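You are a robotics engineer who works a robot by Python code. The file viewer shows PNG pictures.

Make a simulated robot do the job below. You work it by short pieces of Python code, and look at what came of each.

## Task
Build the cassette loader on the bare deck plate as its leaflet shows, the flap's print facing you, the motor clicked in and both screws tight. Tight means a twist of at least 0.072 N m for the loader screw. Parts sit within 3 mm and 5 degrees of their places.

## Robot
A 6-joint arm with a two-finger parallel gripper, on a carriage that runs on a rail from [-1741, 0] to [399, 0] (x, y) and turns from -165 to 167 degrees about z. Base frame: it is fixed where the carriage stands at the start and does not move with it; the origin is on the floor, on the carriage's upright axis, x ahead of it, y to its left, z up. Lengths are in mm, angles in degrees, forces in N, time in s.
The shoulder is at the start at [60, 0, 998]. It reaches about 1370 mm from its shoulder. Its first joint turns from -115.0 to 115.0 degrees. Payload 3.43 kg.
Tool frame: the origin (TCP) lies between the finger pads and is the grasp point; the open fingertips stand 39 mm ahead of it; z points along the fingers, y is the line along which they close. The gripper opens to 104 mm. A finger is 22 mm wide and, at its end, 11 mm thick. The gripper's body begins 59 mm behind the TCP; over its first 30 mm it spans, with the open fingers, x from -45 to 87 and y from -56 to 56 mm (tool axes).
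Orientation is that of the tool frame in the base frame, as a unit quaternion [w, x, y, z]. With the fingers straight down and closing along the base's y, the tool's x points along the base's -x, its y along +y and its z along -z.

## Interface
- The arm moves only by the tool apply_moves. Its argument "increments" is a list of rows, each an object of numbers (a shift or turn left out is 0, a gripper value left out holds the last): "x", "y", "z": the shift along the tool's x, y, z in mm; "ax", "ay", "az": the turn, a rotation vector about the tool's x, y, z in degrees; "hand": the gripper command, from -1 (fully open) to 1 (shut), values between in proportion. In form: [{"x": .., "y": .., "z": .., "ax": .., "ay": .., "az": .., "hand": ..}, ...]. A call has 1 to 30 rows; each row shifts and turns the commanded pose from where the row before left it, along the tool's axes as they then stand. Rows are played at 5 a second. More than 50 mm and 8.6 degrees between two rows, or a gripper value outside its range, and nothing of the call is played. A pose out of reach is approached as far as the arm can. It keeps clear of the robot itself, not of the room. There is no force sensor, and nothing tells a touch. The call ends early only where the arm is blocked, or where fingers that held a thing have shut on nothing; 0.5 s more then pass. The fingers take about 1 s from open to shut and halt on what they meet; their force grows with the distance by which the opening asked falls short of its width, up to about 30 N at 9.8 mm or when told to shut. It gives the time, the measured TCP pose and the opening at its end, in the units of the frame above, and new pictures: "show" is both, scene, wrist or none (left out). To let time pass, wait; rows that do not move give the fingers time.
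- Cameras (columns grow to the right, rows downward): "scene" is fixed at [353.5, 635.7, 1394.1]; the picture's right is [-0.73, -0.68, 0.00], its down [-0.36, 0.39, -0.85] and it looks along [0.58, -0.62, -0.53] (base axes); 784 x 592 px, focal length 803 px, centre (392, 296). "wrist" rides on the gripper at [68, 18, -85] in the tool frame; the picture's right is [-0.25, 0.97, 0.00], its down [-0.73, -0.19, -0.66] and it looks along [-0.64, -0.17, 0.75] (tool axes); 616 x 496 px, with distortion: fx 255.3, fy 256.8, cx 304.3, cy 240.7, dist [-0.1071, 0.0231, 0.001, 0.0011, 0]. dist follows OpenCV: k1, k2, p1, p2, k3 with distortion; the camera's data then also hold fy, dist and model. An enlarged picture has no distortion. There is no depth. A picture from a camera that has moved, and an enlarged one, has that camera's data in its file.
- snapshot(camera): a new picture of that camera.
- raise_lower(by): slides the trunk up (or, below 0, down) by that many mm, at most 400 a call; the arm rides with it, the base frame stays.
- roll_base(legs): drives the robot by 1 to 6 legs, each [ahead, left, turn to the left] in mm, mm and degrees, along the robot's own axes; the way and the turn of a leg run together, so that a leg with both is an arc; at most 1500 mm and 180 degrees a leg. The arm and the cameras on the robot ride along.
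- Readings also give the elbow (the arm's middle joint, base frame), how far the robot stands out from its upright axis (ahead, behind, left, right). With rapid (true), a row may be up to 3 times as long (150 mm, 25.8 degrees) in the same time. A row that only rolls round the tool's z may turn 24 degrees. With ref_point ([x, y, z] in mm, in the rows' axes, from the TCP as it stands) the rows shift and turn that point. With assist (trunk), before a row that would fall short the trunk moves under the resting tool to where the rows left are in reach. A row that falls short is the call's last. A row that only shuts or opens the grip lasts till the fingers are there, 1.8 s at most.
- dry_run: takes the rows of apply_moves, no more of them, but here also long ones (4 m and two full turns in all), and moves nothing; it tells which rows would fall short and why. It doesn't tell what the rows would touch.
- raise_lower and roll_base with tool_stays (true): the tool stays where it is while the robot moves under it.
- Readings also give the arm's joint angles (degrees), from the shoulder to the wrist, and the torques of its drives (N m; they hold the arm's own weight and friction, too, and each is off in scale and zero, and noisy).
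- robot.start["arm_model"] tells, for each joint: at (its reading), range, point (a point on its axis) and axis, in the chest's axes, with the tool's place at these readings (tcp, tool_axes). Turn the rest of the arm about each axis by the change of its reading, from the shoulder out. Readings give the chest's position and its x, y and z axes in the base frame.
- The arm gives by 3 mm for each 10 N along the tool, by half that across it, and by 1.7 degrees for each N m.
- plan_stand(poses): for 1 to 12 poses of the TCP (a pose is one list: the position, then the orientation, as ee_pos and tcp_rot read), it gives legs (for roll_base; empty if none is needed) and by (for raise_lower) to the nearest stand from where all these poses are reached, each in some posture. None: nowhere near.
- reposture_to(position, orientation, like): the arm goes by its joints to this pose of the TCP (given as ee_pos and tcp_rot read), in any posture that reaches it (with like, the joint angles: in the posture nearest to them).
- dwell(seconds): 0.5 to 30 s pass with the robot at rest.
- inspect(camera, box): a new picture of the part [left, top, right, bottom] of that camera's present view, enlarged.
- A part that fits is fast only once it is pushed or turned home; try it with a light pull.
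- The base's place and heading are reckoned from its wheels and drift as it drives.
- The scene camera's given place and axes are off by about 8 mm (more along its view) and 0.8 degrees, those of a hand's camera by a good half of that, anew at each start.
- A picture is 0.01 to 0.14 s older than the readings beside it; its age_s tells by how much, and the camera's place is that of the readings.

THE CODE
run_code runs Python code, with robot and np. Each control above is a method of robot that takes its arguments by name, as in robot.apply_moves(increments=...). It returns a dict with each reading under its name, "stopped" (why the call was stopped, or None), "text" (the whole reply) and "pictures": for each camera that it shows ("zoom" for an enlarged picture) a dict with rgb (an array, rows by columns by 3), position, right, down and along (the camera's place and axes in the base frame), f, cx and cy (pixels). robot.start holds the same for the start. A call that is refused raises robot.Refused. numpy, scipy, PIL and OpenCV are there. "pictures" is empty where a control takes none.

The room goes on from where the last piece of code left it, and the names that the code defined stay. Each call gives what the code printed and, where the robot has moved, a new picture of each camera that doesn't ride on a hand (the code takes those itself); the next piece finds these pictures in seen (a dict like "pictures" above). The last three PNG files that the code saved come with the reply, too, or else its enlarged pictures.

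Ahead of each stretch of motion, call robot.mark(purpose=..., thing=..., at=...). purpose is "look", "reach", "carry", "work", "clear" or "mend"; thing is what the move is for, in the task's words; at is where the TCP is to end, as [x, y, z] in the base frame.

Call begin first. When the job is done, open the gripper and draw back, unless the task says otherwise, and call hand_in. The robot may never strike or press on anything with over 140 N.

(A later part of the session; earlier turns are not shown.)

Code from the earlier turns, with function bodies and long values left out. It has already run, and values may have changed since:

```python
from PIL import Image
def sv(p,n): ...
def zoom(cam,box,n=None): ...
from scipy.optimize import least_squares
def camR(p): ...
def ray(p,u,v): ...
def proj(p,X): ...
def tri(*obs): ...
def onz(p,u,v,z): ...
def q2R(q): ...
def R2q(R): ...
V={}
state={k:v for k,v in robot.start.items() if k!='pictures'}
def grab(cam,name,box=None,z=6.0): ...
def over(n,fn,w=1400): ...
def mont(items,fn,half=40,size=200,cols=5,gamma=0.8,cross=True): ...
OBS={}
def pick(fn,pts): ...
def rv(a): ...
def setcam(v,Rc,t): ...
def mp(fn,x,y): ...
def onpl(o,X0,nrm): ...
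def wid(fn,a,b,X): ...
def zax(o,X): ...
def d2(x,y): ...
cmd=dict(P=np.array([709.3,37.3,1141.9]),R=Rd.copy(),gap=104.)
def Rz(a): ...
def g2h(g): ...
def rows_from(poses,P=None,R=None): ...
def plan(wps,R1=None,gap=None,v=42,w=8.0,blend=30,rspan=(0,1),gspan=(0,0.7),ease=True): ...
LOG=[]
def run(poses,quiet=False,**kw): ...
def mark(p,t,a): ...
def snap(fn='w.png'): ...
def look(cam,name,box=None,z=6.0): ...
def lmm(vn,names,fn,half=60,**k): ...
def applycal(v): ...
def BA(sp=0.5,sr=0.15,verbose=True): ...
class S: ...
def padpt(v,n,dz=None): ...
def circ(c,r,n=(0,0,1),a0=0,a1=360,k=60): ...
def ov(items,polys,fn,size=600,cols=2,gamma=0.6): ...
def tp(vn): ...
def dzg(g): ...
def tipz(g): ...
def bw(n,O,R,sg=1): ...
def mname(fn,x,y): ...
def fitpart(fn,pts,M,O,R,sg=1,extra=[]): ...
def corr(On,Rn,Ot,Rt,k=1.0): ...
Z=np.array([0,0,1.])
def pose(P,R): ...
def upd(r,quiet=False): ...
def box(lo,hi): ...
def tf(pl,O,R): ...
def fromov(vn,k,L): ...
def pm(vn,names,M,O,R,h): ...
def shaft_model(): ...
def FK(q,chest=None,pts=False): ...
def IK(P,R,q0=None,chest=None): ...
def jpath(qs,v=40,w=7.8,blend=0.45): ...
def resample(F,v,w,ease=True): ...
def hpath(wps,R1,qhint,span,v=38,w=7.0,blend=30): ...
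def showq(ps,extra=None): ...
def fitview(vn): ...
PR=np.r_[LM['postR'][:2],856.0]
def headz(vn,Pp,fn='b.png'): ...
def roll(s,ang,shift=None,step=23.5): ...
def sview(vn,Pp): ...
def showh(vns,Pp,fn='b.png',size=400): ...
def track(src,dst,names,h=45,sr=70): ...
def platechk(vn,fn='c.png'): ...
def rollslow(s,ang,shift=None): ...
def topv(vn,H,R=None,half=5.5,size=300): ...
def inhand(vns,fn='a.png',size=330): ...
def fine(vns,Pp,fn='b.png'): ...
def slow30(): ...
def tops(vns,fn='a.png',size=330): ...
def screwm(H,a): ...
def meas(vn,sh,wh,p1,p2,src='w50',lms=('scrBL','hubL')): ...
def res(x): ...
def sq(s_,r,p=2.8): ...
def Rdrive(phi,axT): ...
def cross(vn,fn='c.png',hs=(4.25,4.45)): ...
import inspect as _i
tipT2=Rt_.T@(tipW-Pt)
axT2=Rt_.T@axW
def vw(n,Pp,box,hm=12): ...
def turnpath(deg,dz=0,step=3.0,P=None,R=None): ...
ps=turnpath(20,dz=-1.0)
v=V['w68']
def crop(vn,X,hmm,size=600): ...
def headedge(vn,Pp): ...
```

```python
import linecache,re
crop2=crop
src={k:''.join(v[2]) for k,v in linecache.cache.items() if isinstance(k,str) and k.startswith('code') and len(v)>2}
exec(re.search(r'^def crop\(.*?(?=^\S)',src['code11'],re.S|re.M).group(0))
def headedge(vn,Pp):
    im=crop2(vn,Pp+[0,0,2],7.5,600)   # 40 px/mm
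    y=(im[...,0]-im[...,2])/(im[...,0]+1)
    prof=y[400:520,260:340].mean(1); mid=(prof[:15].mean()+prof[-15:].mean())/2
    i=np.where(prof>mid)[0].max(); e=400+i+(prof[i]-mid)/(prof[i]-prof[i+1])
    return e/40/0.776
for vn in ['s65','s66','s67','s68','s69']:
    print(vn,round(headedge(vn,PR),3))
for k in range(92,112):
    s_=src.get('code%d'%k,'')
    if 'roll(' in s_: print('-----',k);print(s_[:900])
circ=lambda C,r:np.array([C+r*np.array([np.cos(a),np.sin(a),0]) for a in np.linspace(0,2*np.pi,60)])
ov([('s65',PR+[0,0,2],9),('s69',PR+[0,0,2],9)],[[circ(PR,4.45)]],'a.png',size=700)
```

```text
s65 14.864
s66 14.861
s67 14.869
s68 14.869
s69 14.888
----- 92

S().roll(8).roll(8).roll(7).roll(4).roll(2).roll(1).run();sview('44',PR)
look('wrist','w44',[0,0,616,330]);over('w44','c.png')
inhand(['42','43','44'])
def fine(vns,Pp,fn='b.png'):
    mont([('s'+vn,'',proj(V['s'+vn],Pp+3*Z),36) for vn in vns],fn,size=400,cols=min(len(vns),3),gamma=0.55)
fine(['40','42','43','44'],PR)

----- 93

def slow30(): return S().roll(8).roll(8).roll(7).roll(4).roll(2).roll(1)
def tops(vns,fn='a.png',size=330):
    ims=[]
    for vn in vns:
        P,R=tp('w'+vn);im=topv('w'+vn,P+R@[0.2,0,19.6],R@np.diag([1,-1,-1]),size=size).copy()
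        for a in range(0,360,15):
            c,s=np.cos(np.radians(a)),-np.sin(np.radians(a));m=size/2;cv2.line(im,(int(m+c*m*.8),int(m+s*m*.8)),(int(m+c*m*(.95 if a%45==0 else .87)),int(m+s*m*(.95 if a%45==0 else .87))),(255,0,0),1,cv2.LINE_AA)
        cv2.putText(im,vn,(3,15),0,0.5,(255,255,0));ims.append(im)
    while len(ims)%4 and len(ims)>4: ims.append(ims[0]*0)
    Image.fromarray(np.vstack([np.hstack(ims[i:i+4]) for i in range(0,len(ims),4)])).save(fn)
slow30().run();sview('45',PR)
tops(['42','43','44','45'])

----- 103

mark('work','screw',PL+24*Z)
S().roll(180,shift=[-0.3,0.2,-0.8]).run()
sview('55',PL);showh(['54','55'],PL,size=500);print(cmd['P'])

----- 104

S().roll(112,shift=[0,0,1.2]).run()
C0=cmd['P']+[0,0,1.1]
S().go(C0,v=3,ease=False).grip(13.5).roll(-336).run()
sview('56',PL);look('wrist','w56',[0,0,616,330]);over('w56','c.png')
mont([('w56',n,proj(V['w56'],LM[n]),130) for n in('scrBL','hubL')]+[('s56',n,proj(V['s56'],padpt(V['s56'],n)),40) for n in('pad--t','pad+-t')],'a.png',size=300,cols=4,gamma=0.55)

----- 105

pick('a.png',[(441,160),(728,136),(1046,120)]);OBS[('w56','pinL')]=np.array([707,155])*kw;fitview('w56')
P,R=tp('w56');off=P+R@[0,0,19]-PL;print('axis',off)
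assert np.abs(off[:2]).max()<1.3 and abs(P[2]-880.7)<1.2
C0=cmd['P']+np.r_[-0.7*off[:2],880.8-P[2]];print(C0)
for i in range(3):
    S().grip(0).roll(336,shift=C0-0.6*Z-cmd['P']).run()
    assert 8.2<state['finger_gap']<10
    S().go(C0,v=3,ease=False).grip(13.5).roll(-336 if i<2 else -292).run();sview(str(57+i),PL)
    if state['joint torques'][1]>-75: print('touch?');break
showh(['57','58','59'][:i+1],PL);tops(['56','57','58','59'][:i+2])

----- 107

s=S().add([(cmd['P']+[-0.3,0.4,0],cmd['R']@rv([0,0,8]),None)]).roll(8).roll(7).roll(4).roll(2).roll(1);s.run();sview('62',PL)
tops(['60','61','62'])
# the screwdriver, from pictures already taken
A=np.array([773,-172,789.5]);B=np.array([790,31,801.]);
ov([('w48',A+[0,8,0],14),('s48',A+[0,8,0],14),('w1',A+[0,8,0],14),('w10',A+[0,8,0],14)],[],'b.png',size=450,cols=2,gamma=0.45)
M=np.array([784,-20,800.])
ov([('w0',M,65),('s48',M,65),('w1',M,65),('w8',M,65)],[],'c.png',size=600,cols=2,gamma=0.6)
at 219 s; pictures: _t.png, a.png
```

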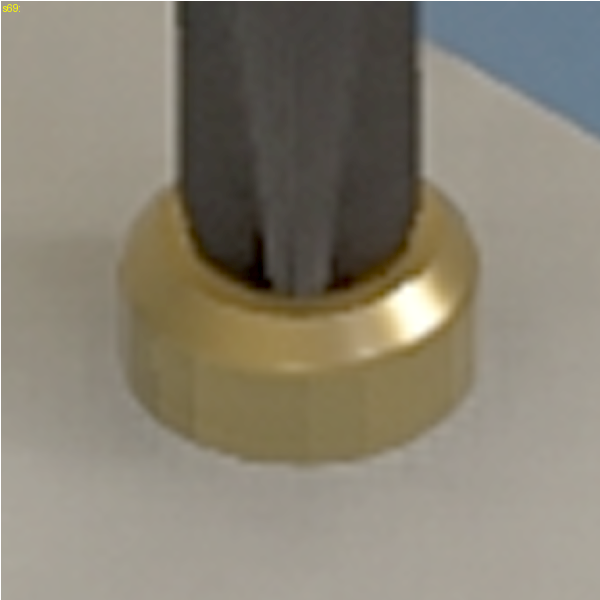

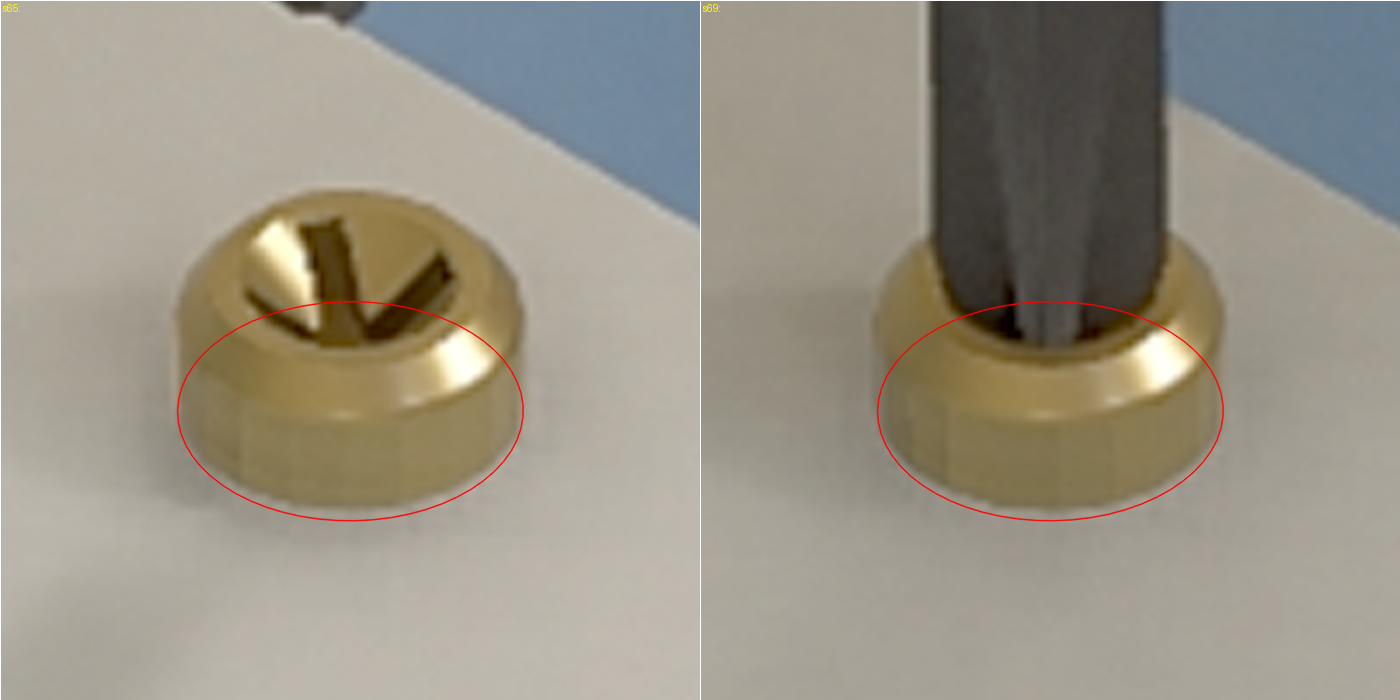

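```python
AM=robot.start['arm_model']
def chain(q):
    R=np.eye(3);t=np.zeros(3);out=[]
    for i in range(7):
        a=np.array(AM['axis'][i]);p=np.array(AM['point'][i])
        if np.linalg.norm(a)<.5: continue
        aw=R@a;pw=R@p+t;D=rv(aw*(q[i]-AM['at'][i]));R=D@R;t=D@(t-pw)+pw
        out.append((aw,pw,R.copy(),t.copy()))
    return out,R@np.array(AM['tcp'])+t,R@np.array(AM['tool_axes']).T
JI=[0,1,3,4,5,6]
def reg(q,i):
    ch,_,_=chain(q);a,p=ch[i][:2];f=[1.]
    for j in range(i,6):
        for k in range(3): f.append(np.cross(ch[j][2][:,k],-Z)@a)
    return np.array(f)
Q=[l[0]['joint angles'] for l in LOG];T=np.array([l[0]['joint torques'] for l in LOG])[:,JI]
co=[]
for i in range(6):
    A_=np.array([reg(q,i) for q in Q[:-2]]);y=T[:-2,i]
    x0=np.linalg.lstsq(A_,y,rcond=1e-4)[0]
    sc=[.3,.5,.3,.05,.05,.05][i]
    r_=least_squares(lambda x:np.r_[(A_@x-y)/sc,x/200],x0,loss='cauchy');co.append(r_.x)
    e=A_@r_.x-y;print(i,'mad',np.median(np.abs(e))*1.48)
def wrench(st):
    q=st['joint angles'];ch,P,R=chain(q);tip=P+R@tipT2
    ext=np.array(st['joint torques'])[JI]-np.array([reg(q,i)@co[i] for i in range(6)])
    J=np.array([np.r_[np.cross(a,tip-p)/1000,a] for a,p,_,_ in ch])
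    return np.linalg.solve(J,ext),ext
for l in LOG[-6:]: print(l[0]['t'],*wrench(l[0]))
r=robot.snapshot(camera='wrist');print(r.keys())
```

```text
0 mad 0.6511999999999999
1 mad 1.0162754419318833
2 mad 0.56193024319004
3 mad 0.1866493302463946
4 mad 0.1812463912840906
5 mad 0.07274056995574758
209.1 [-0.21 -0.75  0.07  0.34 -0.1   0.05] [ 0.52 -0.09  0.01  0.02 -0.12 -0.03]
213.2 [-0.    0.32 -0.07  0.08 -0.07 -0.22] [-0.03 -0.01 -0.03  0.29 -0.1  -0.06]
214.4 [ 0.49  0.29 -0.02 -0.1   0.14  0.19] [-0.4   0.08 -0.11 -0.07  0.03  0.01]
215.6 [-0.56  0.    0.03  0.01 -0.13 -0.1 ] [ 0.08 -0.07  0.17  0.02  0.01  0.  ]
216.7 [ 3.09 -0.93 -4.23  0.44  1.19  0.51] [ 0.29  3.94  0.27 -0.41 -0.32  0.13]
218.9 [-4.3  -0.78 -5.38 -0.85 -1.33 -0.85] [ 1.29  3.07  1.91 -1.26 -1.88  0.07]
dict_keys(['stopped', 'text', 'taken', 'pictures'])
at 219 s; pictures: none, as the robot has not moved
```

```python
def slots(H,az,w=0.52,r1=2.85,dp=2.3,r0=0.55):
    o=[]
    for k in range(4):
        Rr=Rz(az+90*k)
        o.append(np.array([H+Rr@np.array(p) for p in [(r0,w,-dp),(r1,w,0),(r1,-w,0),(r0,-w,-dp)]]))
    return o
H=PR+[0,0,4.25]
ov([('w65',H,6),('w68',H,6),('w69',H,6),('s65',H,6)],[slots(H,63),slots(H,44)],'a.png',size=700,gamma=0.4)
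```

```text
at 219 s; pictures: a.png
```

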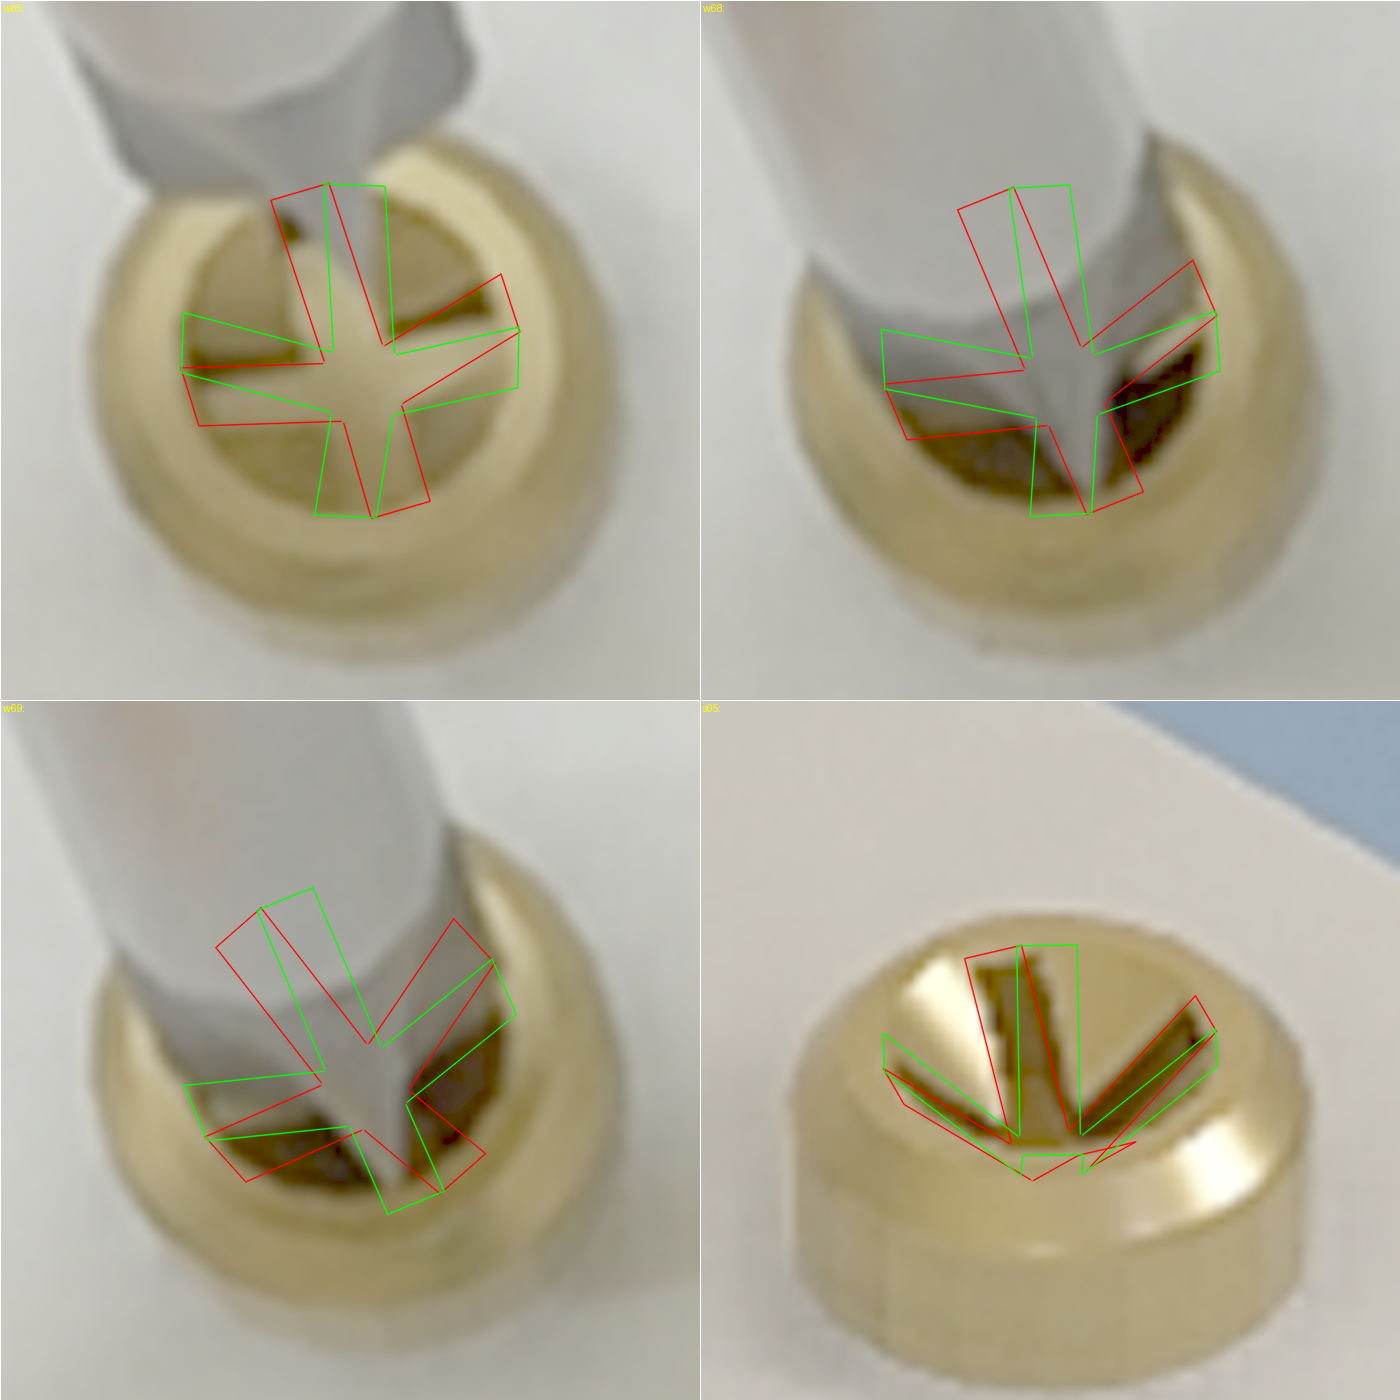

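```python
ps=turnpath(22,dz=-0.4)[1:]
mark('work','right loader screw',ps[-1][0])
S().add(ps).run(); print(*wrench(state))
vw(70,PR,[350,190,470,410])
```

```text
t 221.1 pos [806.4, 135.0, 1025.1] err [-1.68  0.04  2.2 ] [ 0.96 -0.49  0.4 ] gap 33.6 stop None 
   q [13.8, 43.5, 0.0, 106.3, 68.9, 80.8, 29.6] tq [1.42, -65.56, -1.48, -5.63, -0.23, -1.0, -0.07]
[-11.39   1.45  -9.98  -1.18  -2.66  -2.78] [ 1.27  6.03  6.29 -1.28 -2.76  0.12]
at 221 s; pictures: scene, a.png
```

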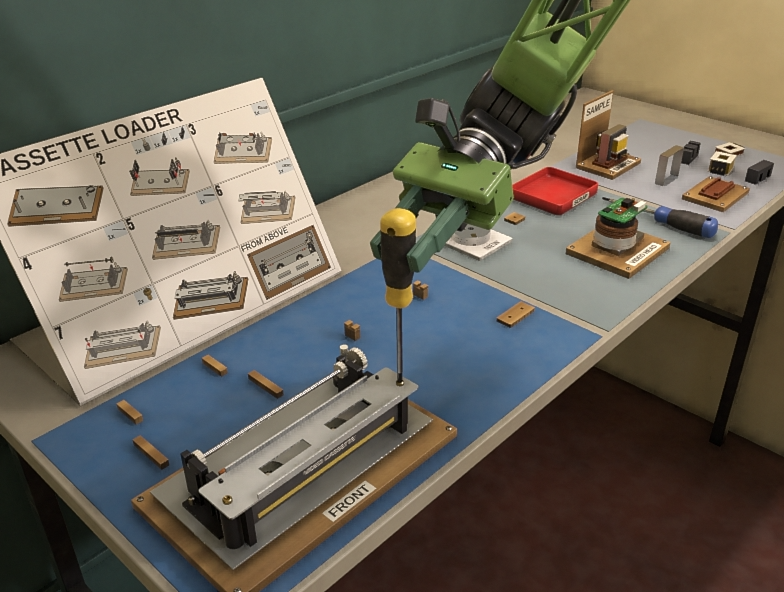

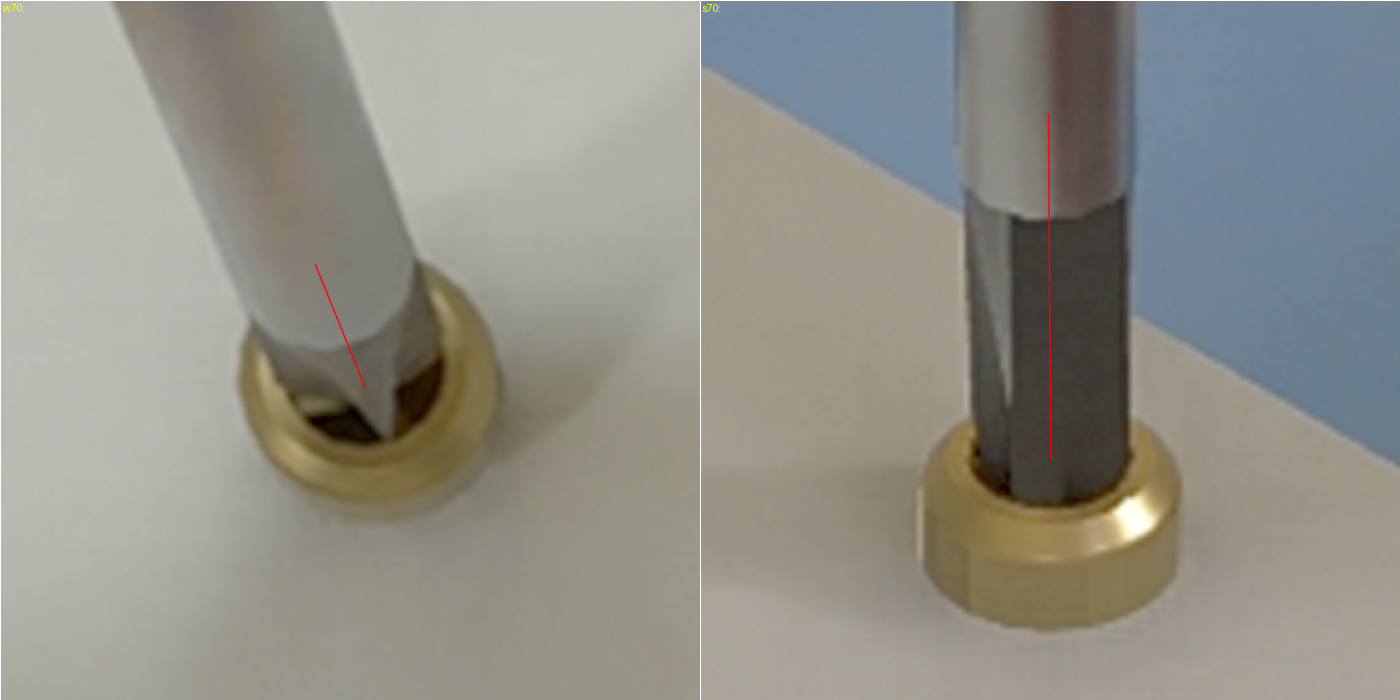

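```python
pick('a.png',[(364,373,'headR')]); fitview('w70')
print([round(headedge(vn,PR),3) for vn in ['s65','s68','s69','s70']])
ov([('w69',H,6),('w70',H,6),('s69',H,6),('s70',H,6)],[slots(H,43),slots(H,21)],'a.png',size=600,gamma=0.4)
# same tool-fixed window in successive wrist views
its=[]
for vn in ['w67','w68','w69','w70']:
    Pt,Rt_=tp(vn);its.append((vn,'',proj(V[vn],Pt+Rt_@(tipT2-8*axT2)),45))
mont(its,'b.png',size=500,cols=2,gamma=0.6)
```

```text
w70 P [ 806.4   134.57 1024.98] d [ 0.   -0.43 -0.12 -0.01 -0.    0.  ] vs cmd [-1.68 -0.39  2.08] [ 0.95 -0.49  0.4 ] res [0.]
[np.float64(14.864), np.float64(14.869), np.float64(14.888), np.float64(14.932)]
at 221 s; pictures: _t.png, a.png, b.png
```

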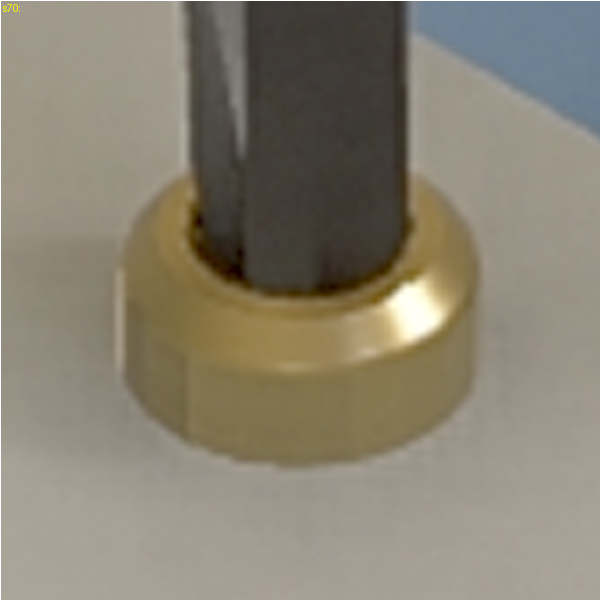

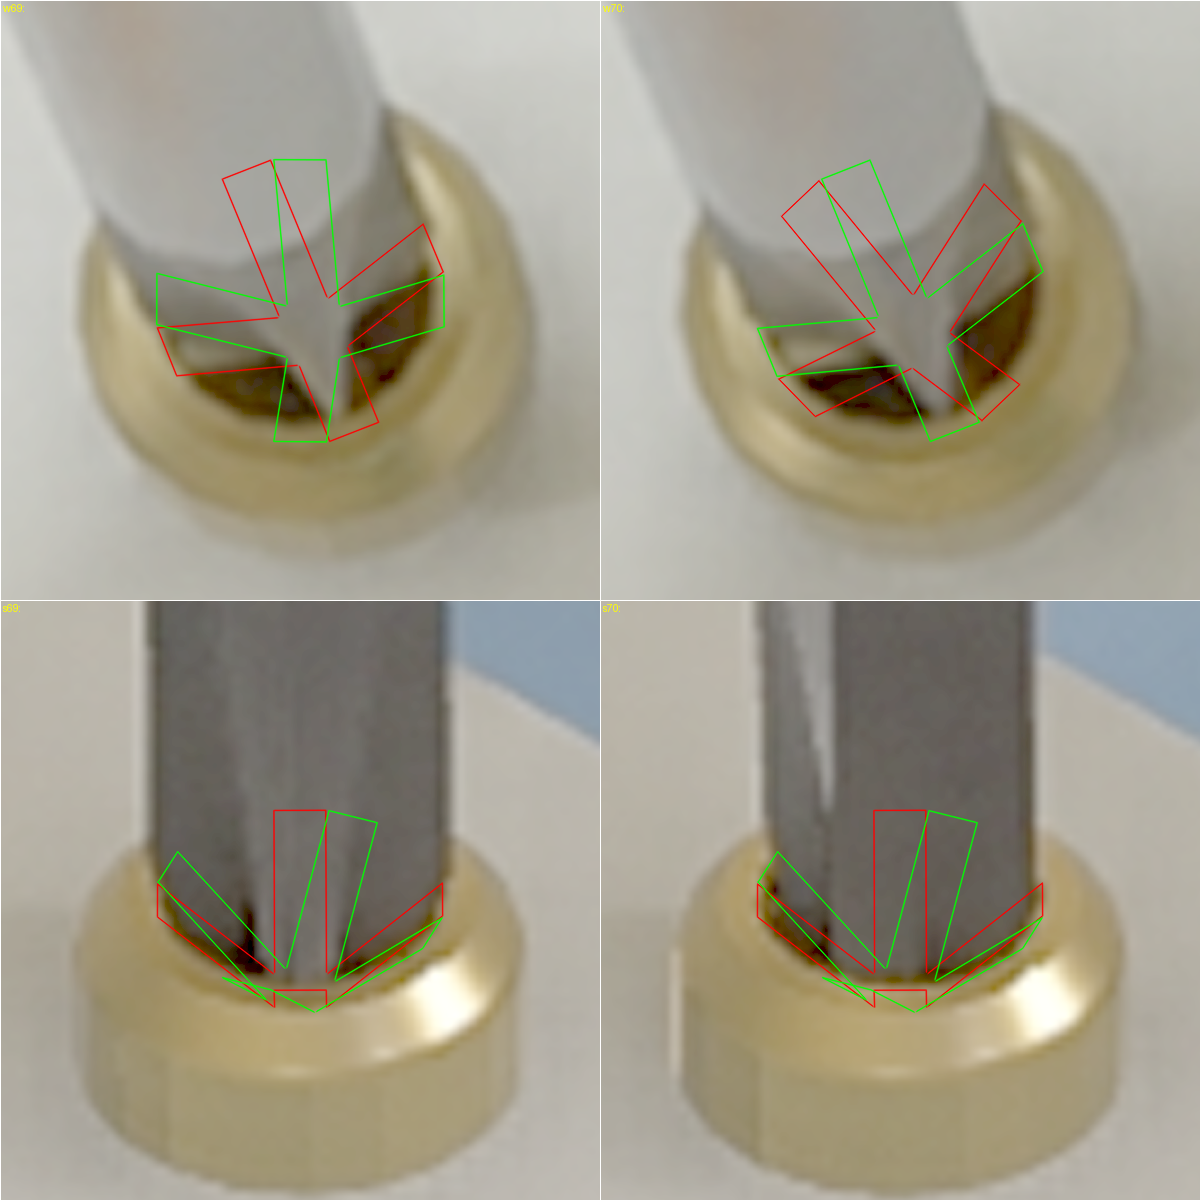

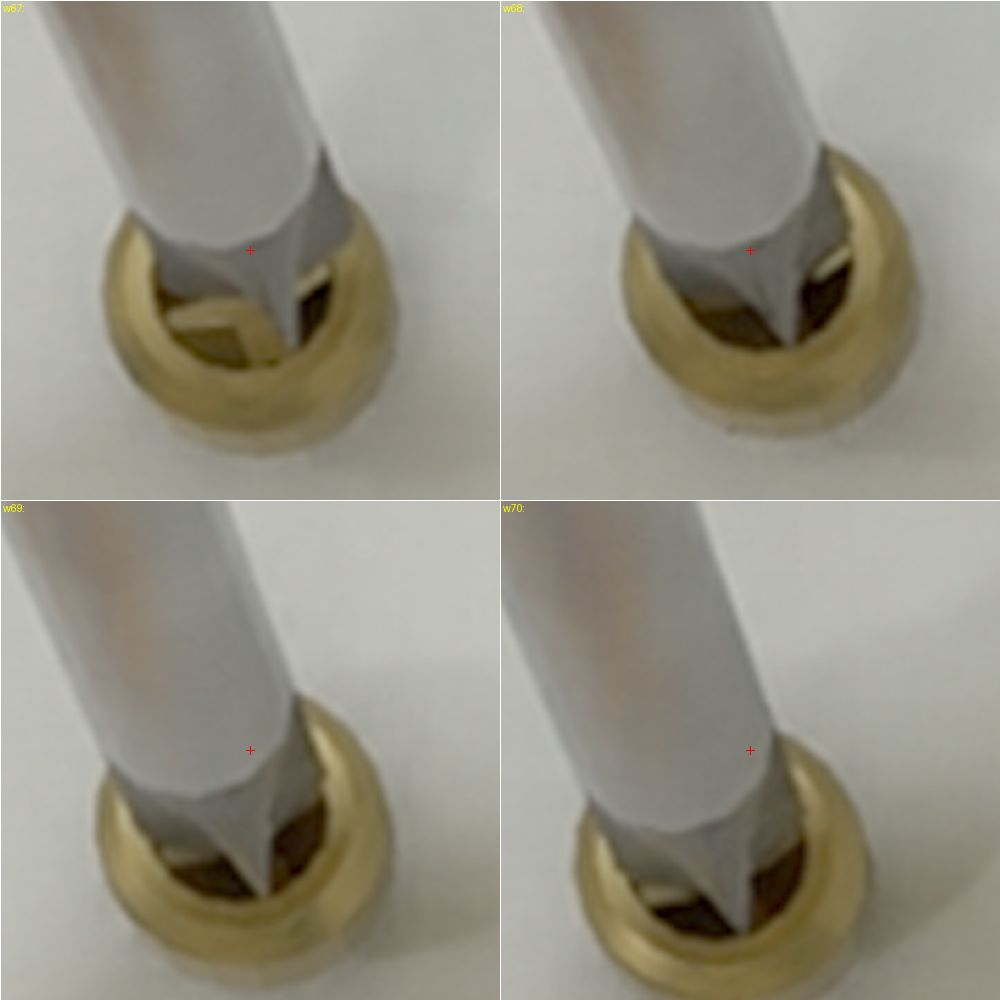

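```python
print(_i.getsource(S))
look('wrist','h70',[130,0,480,260]);over('h70','a.png',1000)
Pt,Rt_=tp('w70')
ov([('s70',np.r_[PR[:2],1000],60),('s69',np.r_[PR[:2],1000],60)],[],'b.png',size=700,gamma=0.5)
print([(l[0]['t'],l[0]['finger_gap']) for l in LOG])
```

```text
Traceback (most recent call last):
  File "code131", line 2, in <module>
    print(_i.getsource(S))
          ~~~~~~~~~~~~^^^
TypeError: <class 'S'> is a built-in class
at 221 s; pictures: none, as the robot has not moved
```

```python
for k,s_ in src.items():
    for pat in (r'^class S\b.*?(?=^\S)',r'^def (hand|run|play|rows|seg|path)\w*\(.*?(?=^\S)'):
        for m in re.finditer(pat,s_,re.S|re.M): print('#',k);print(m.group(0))
look('wrist','h70',[130,0,480,260]);over('h70','a.png',1000)
ov([('s69',np.r_[PR[:2],1000],60),('s70',np.r_[PR[:2],1000],60)],[],'b.png',size=700,gamma=0.5)
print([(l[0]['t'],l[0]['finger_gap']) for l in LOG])
```

```text
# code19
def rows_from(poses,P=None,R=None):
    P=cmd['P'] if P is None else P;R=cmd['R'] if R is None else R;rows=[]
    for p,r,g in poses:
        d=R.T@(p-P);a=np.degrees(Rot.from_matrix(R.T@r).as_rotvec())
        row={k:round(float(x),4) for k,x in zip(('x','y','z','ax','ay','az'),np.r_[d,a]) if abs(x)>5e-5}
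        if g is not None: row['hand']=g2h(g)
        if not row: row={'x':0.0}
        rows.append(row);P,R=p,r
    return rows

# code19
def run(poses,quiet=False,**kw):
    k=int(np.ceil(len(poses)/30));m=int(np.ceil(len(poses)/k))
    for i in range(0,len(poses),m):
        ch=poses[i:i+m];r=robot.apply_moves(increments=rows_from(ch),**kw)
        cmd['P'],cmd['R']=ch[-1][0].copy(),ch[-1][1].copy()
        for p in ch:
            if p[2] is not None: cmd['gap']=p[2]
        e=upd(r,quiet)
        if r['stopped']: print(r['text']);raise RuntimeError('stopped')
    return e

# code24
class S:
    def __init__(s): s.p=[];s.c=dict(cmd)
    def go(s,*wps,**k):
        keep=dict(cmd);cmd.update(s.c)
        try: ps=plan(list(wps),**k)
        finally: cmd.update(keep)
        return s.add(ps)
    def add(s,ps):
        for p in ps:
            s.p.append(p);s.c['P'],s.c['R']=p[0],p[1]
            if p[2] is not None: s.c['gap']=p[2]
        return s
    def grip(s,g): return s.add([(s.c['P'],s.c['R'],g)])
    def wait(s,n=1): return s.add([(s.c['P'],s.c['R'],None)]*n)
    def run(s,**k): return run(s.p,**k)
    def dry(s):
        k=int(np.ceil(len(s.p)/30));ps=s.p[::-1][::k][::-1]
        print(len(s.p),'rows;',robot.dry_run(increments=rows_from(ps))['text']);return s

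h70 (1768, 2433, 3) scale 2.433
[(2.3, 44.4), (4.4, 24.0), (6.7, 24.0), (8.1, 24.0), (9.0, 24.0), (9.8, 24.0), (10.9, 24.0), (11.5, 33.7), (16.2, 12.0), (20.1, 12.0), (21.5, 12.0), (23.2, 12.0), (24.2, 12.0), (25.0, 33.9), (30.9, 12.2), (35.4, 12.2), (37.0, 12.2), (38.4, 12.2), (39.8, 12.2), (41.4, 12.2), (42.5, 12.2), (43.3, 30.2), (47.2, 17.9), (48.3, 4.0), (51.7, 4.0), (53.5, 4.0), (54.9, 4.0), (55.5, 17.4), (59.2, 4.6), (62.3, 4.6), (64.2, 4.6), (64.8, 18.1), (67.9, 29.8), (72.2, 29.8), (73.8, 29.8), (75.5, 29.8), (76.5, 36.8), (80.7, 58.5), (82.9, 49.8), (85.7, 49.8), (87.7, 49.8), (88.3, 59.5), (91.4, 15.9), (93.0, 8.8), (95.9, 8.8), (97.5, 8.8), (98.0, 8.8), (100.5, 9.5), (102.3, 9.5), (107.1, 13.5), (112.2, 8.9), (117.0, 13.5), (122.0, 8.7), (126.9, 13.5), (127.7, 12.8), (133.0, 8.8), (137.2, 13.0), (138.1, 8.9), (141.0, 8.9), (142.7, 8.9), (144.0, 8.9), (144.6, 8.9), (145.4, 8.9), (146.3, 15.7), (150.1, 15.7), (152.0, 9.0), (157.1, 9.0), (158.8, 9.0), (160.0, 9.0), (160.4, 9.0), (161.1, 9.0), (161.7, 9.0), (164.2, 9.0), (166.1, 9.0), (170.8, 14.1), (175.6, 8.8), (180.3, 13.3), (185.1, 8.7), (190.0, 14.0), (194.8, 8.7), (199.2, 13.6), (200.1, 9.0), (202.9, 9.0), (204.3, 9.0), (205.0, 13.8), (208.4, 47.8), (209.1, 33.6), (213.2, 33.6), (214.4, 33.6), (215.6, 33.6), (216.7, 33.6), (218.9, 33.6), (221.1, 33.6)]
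at 221 s; pictures: a.png, b.png
```

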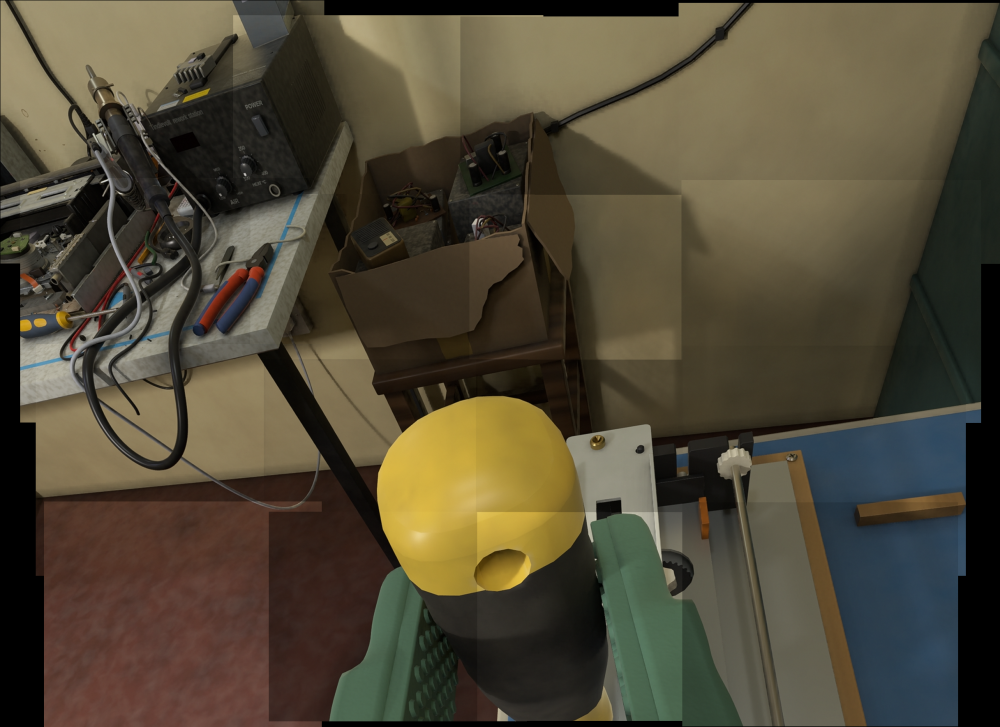

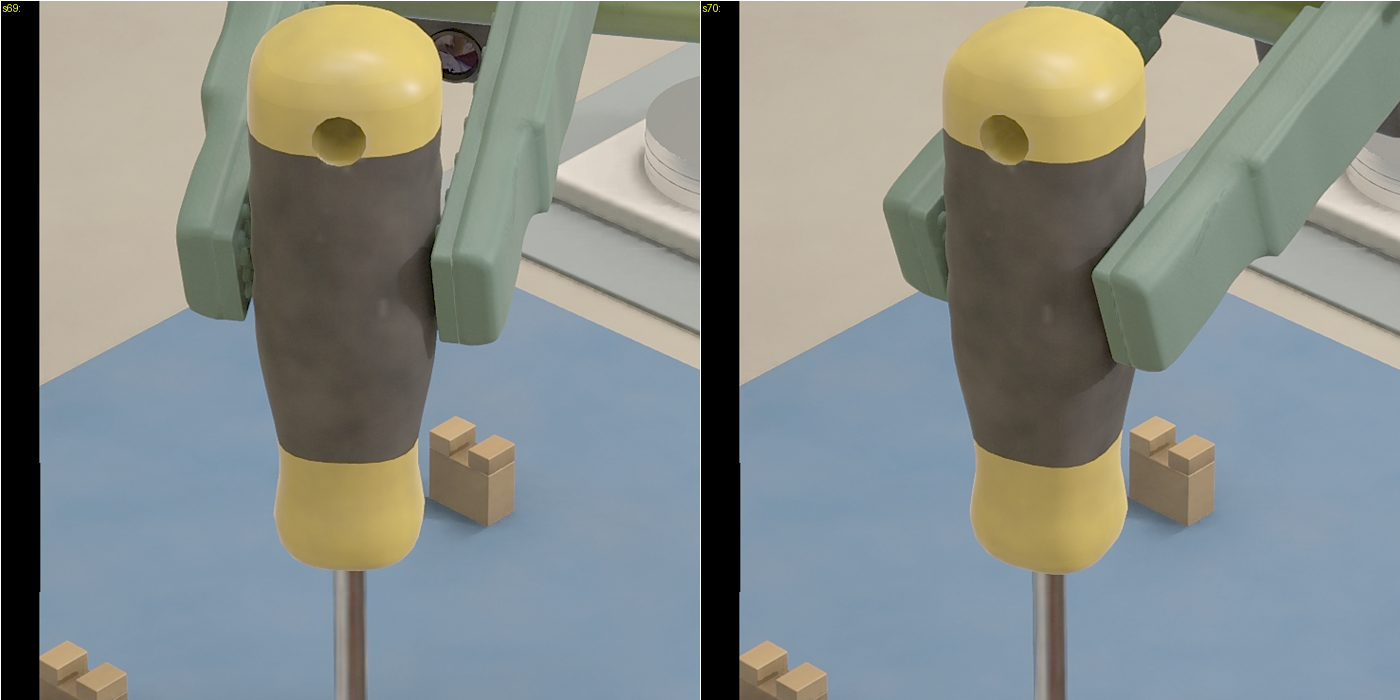

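```python
ps=turnpath(14)
mark('work','right loader screw',ps[-1][0])
S().grip(29.4).add(ps).run()
vw(71,PR,[350,190,470,410]); look('wrist','h71',[230,130,400,260])
print([round(headedge(vn,PR),3) for vn in ['s65','s68','s69','s70','s71']])
def hv(vns,fn='b.png'):
    its=[]
    for vn in vns:
        Pt,Rt_=tp(vn);its.append((vn,'',proj(V[vn],Pt+Rt_@(tipT2-180*axT2)),330))
    mont(its,fn,size=600,cols=2,gamma=0.7)
hv(['h70','h71'])
```

```text
t 222.7 pos [802.7, 133.3, 1023.8] err [-1.34 -1.48  0.91] [ 0.48 -0.41  0.66] gap 33.6 stop None 
   q [14.3, 41.0, 0.0, 113.4, 80.9, 73.2, 27.0] tq [0.41, -63.49, -0.98, -5.28, -0.19, -0.07, 0.11]
[np.float64(14.864), np.float64(14.869), np.float64(14.888), np.float64(14.932), np.float64(14.964)]
at 223 s; pictures: scene, a.png, _t.png, b.png
```

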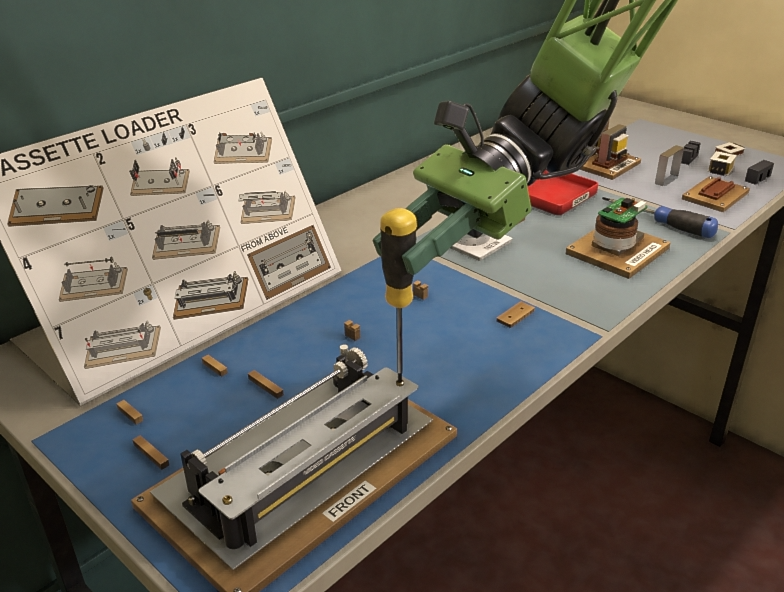

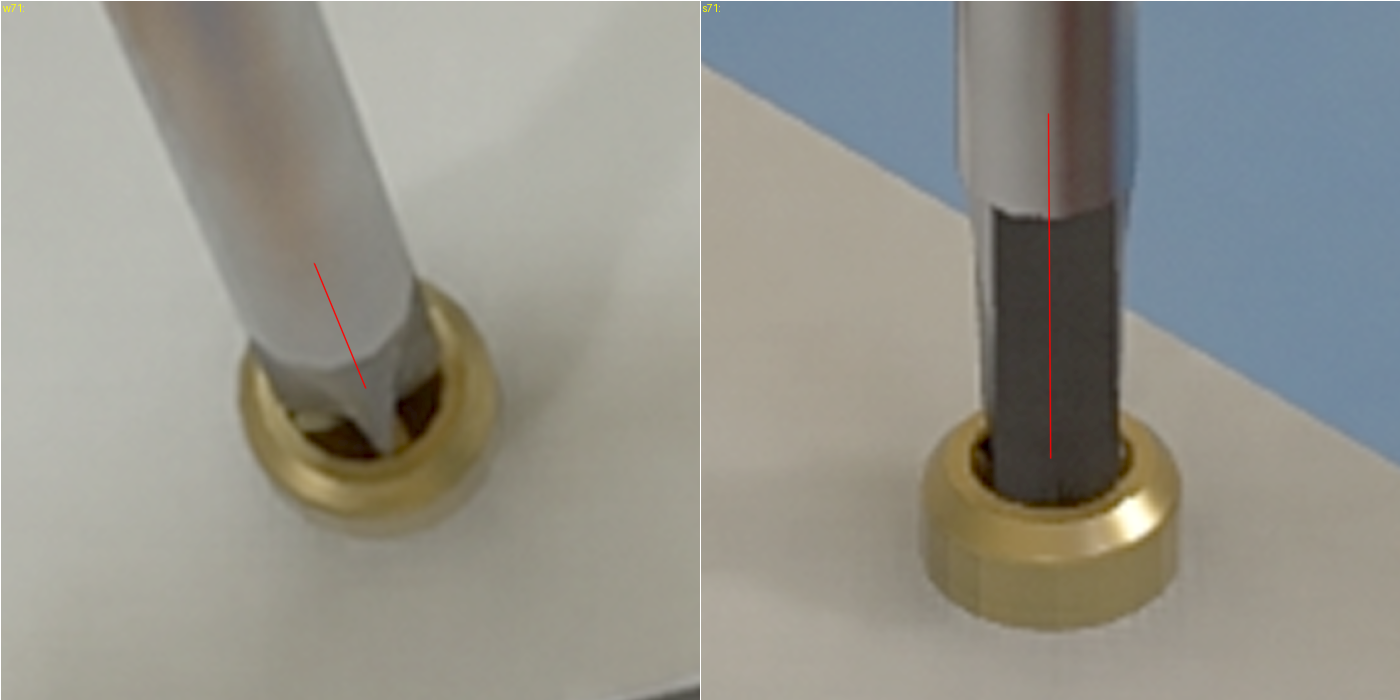

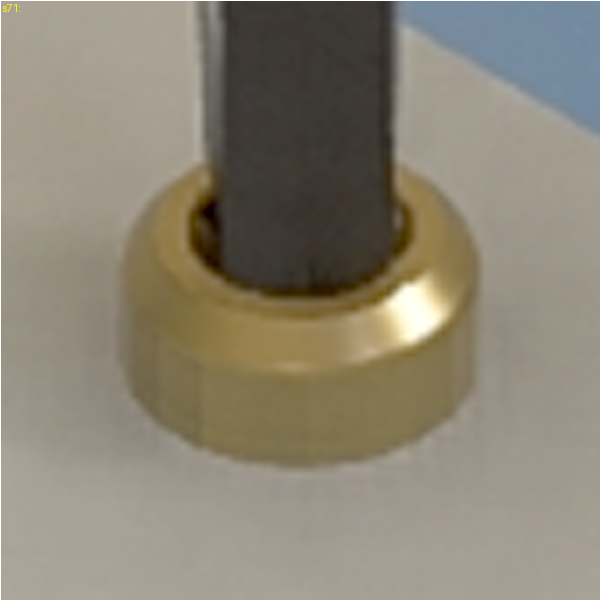

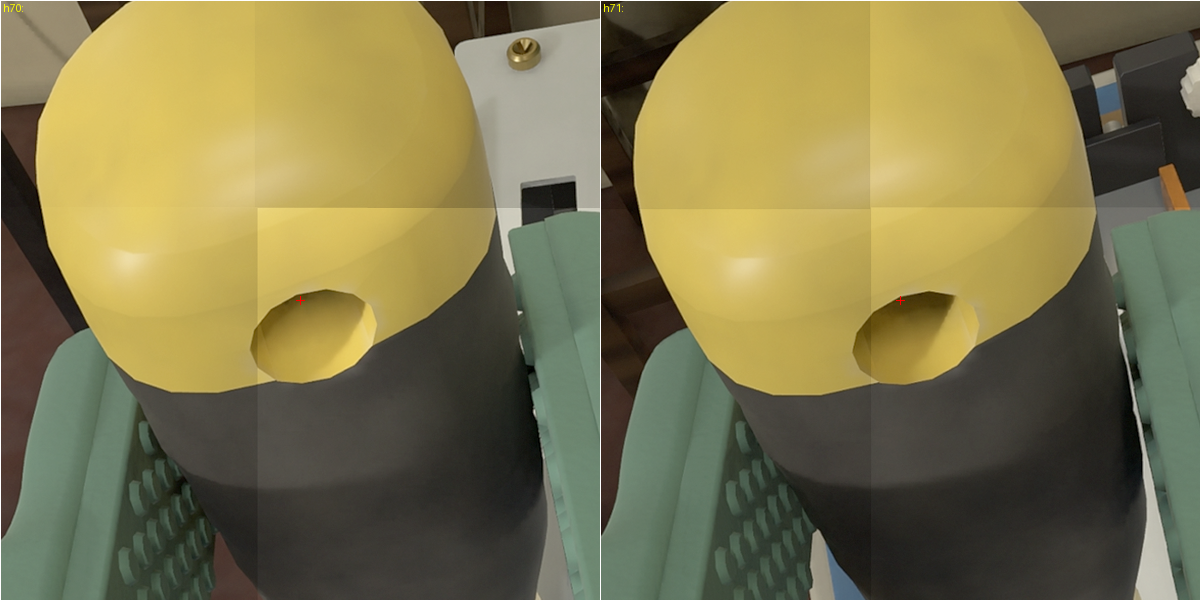

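```python
Q=np.array([l[0]['joint angles'] for l in LOG]);T=np.array([l[0]['joint torques'] for l in LOG])[:,JI];tt=np.array([l[0]['t'] for l in LOG])
# physically shared gravity model: potential = sum_j z . (R_j h_j)
def Greg(q):
    ch,P,R=chain(q);G=np.zeros((6,18))
    for i in range(6):
        for j in range(i,6):
            for k in range(3): G[i,3*j+k]=np.cross(ch[j][2][:,k],Z)@ch[i][0]
    return G
def Jpt(q,pT):
    ch,P,R=chain(q);X=P+R@pT
    return np.array([np.r_[np.cross(a,X-p)/1000,a] for a,p,_,_ in ch])
GG=np.array([Greg(q) for q in Q]);JD=np.array([Jpt(q,tipT2-120*axT2)[:,2]*(t>210) for q,t in zip(Q,tt)])
sig=np.array([.35,.6,.35,.08,.08,.06]);use=tt<216
def pred(x): return (GG@x[:18]+JD*x[30])*(1+x[18:24])+x[24:30]
r_=least_squares(lambda x:np.r_[((pred(x)-T)/sig)[use].ravel(),x[:18]/300,x[18:24]/0.04,(x[30]-.8)/.4],np.r_[np.linalg.lstsq(GG.reshape(-1,18),T.ravel(),rcond=1e-3)[0],np.zeros(13)],loss='cauchy')
xg=r_.x;print(xg);E=T-pred(xg)
for i in range(42,len(LOG)):
    print(tt[i],LOG[i][0]['finger_gap'],'q7 %.0f'%Q[i,6],E[i])
```

```text
[ 0.    0.    0.   46.4   2.92 83.39  6.78  0.43 -6.49  6.88  0.24 -6.34 -0.02  0.07 -0.98 -0.06  0.   -0.98  0.    0.01 -0.37 -0.   -0.01  0.    0.14 11.19
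 -2.21  0.05  0.   -0.09  0.69]
91.4 15.9 q7 -134 [ 0.76  1.36 -0.03 -0.06 -0.11  0.06]
93.0 8.8 q7 -133 [ 0.32  0.06  0.13  0.07 -0.12 -0.03]
95.9 8.8 q7 -122 [ 0.03  0.33  0.1  -0.   -0.06 -0.  ]
97.5 8.8 q7 -122 [-1.35 -0.1   0.22  0.06  0.06  0.04]
98.0 8.8 q7 -122 [-2.67  5.57  1.88  0.76  0.77 -0.22]
100.5 9.5 q7 58 [-5.87  5.38  2.42  0.91  1.1  -0.27]
102.3 9.5 q7 168 [-1.94 -0.05 -0.94  0.21 -1.7  -0.08]
107.1 13.5 q7 -168 [ 0.09 -0.8   0.11  0.    0.24  0.07]
112.2 8.9 q7 168 [ 0.14 -1.1   0.62  0.27 -0.28 -0.13]
117.0 13.5 q7 -169 [-1.11  0.51 -0.06 -0.02  0.03  0.12]
122.0 8.7 q7 169 [-0.89  0.24  0.27  0.1   0.28 -0.21]
126.9 13.5 q7 -168 [ 0.12  3.98  0.82 -0.03  0.2   0.04]
127.7 12.8 q7 -168 [-2.14  3.03  0.98  0.2   0.19 -0.04]
133.0 8.8 q7 168 [ 1.11 -2.88 -1.08 -0.16 -0.48 -0.09]
137.2 13.0 q7 -122 [ 0.16  1.16 -0.23  0.15 -0.13  0.05]
138.1 8.9 q7 -122 [-0.56  1.08 -0.61  0.17 -0.33 -0.07]
141.0 8.9 q7 58 [-1.1  -1.25  0.23  0.12  0.07 -0.24]
142.7 8.9 q7 88 [-0.43 -0.87 -0.73  0.16 -0.56  0.05]
144.0 8.9 q7 118 [-1.12  0.92 -0.11 -0.02  0.24 -0.1 ]
144.6 8.9 q7 118 [ -0.05 -11.34  -2.68   0.23   0.01   0.02]
145.4 8.9 q7 118 [  0.75 -16.9   -4.61  -0.13  -0.25   0.03]
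146.3 15.7 q7 118 [ 0.48  0.09 -0.33 -0.1   0.18  0.02]
150.1 15.7 q7 -11 [-0.17  2.65  0.56 -0.17 -0.14  0.03]
152.0 9.0 q7 -11 [ 0.37 -0.05  0.65 -0.   -0.08  0.04]
157.1 9.0 q7 -124 [-0.23  0.95  0.32 -0.01 -0.04  0.01]
158.8 9.0 q7 -123 [-2.75 15.16  4.28  0.66  0.18  0.03]
160.0 9.0 q7 -124 [-0.53  0.73 -0.73 -0.01  0.1   0.06]
160.4 9.0 q7 -124 [-0.62  1.14 -1.22 -0.15  0.04  0.1 ]
161.1 9.0 q7 -124 [-0.87 -0.44 -1.36 -0.01 -0.02 -0.04]
161.7 9.0 q7 -123 [-0.04  3.19  0.69  0.07 -0.18 -0.06]
164.2 9.0 q7 56 [-1.13  5.63 -0.82  0.1  -1.03 -0.25]
166.1 9.0 q7 169 [-0.9   0.35 -0.57  0.55 -0.03 -0.16]
170.8 14.1 q7 -168 [-0.39 -0.34 -0.23  0.04  0.15  0.19]
175.6 8.8 q7 168 [-0.69  0.06  0.01  0.21  0.29 -0.01]
180.3 13.3 q7 -168 [-0.06  0.35 -0.76  0.18 -0.13 -0.02]
185.1 8.7 q7 169 [1.05 0.42 1.18 0.2  1.11 0.01]
190.0 14.0 q7 -168 [-0.11  1.21 -0.05  0.05  0.02 -0.02]
194.8 8.7 q7 168 [ 1.83 -0.46 -0.51 -0.38  0.18  0.06]
199.2 13.6 q7 -124 [-0.6  -0.57  0.09  0.16  0.12 -0.01]
200.1 9.0 q7 -124 [ 1.36 -0.17  0.67 -0.6   1.39  0.07]
202.9 9.0 q7 56 [ 3.55  1.51 -1.76 -0.64 -0.42 -0.11]
204.3 9.0 q7 86 [ 1.43 -0.45  0.76 -0.05  0.9  -0.01]
205.0 13.8 q7 87 [ 0.43 -0.65  0.02 -0.18 -0.06  0.1 ]
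208.4 47.8 q7 132 [-0.53  2.37 -0.13 -0.04 -0.07 -0.05]
209.1 33.6 q7 132 [ 0.53 -0.42 -0.09  0.01 -0.08  0.01]
213.2 33.6 q7 26 [-0.02 -0.19  0.59  0.29 -0.09 -0.16]
214.4 33.6 q7 28 [-0.39  0.22  0.12 -0.07  0.03 -0.09]
215.6 33.6 q7 28 [ 0.09  0.07  0.4   0.02  0.01 -0.1 ]
216.7 33.6 q7 27 [ 0.3   4.05  0.49 -0.41 -0.31  0.03]
218.9 33.6 q7 31 [ 1.3   4.81  0.42 -1.24 -1.87 -0.03]
221.1 33.6 q7 30 [ 1.28  9.2   2.18 -1.28 -2.75  0.02]
222.7 33.6 q7 27 [ 0.27  7.74  1.96 -1.13 -1.86  0.2 ]
at 223 s; pictures: none, as the robot has not moved
```

```python
i0=[i for i in range(len(LOG)) if 213<tt[i]<216];bias=E[i0].mean(0)*0.7
sg2=np.array([.3,.5,.3,.07,.07,.05])
def wr2(st,pT=None):
    q=st['joint angles'];pT=tipT2 if pT is None else pT
    e=np.array(st['joint torques'])[JI]-((Greg(q)@xg[:18]+Jpt(q,tipT2-120*axT2)[:,2]*xg[30])*(1+xg[18:24])+xg[24:30])-bias
    J=Jpt(q,pT)[:,[0,1,2,5]]/sg2[:,None];x=np.linalg.lstsq(J,e/sg2,rcond=None)[0]
    return x,np.sqrt(np.diag(np.linalg.inv(J.T@J))),e/sg2-J@x
for l in LOG[-7:]: print(l[0]['t'],*wr2(l[0]))
```

```text
213.2 [ 0.2   0.47 -0.07 -0.1 ] [0.28 0.25 0.38 0.08] [ 1.02 -0.5   1.32  0.15 -0.06 -0.77]
214.4 [-0.09  0.   -0.15  0.13] [0.27 0.26 0.37 0.08] [-0.61  0.14 -0.71 -0.11 -0.03  0.46]
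215.6 [-0.03 -0.05 -0.    0.03] [0.27 0.26 0.37 0.08] [ 0.52  0.09  0.42  0.1   0.09 -0.35]
216.7 [-0.81 -0.25 -2.92  0.03] [0.27 0.26 0.37 0.08] [ 0.81  3.49 -2.36  0.38  1.16  0.07]
218.9 [ 0.84 -2.56 -7.17  0.11] [0.22 0.3  0.37 0.07] [-1.61 -0.61 -1.58 -0.43 -0.45  1.11]
221.1 [  0.04  -1.63 -12.08  -0.18] [0.21 0.33 0.39 0.07] [-0.23  0.87 -1.58 -0.19  0.15  0.64]
222.7 [-1.29 -0.58 -9.21 -0.05] [0.24 0.34 0.42 0.07] [-0.32  1.73 -3.99 -0.74  0.13  1.74]
at 223 s; pictures: none, as the robot has not moved
```

```python
ps=turnpath(8,step=1.6);n=len(ps)
ps=[(p+[0,0,-2.0*(i+1)/n],r,g) for i,(p,r,g) in enumerate(ps)]
mark('work','right loader screw',ps[-1][0])
S().add(ps).run();print(*wr2(state))
vw(72,PR,[350,190,470,410]); look('wrist','h72',[230,130,400,260])
print([round(headedge(vn,PR),3) for vn in ['s70','s71','s72']])
ov([('w72',PR+[0,0,9],12),('s72',PR+[0,0,9],12)],[[np.array([PR+[0,0,4.25],PR+[0,0,19.25]])]],'a.png',size=700)
hv(['h71','h72'])
```

```text
t 223.9 pos [799.5, 134.5, 1023.0] err [-2.25 -0.62  2.11] [ 0.41 -0.57  0.76] gap 33.6 stop None 
   q [14.2, 39.8, 0.0, 117.6, 89.4, 70.0, 24.0] tq [1.19, -55.4, -1.16, -3.39, -0.85, -2.03, 0.12]
[ -1.32  -1.43 -17.37  -0.1 ] [0.28 0.35 0.44 0.07] [-0.05  2.21 -5.77 -1.27 -0.    2.64]
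[np.float64(14.932), np.float64(14.964), np.float64(14.973)]
at 224 s; pictures: scene, _t.png, a.png, b.png
```

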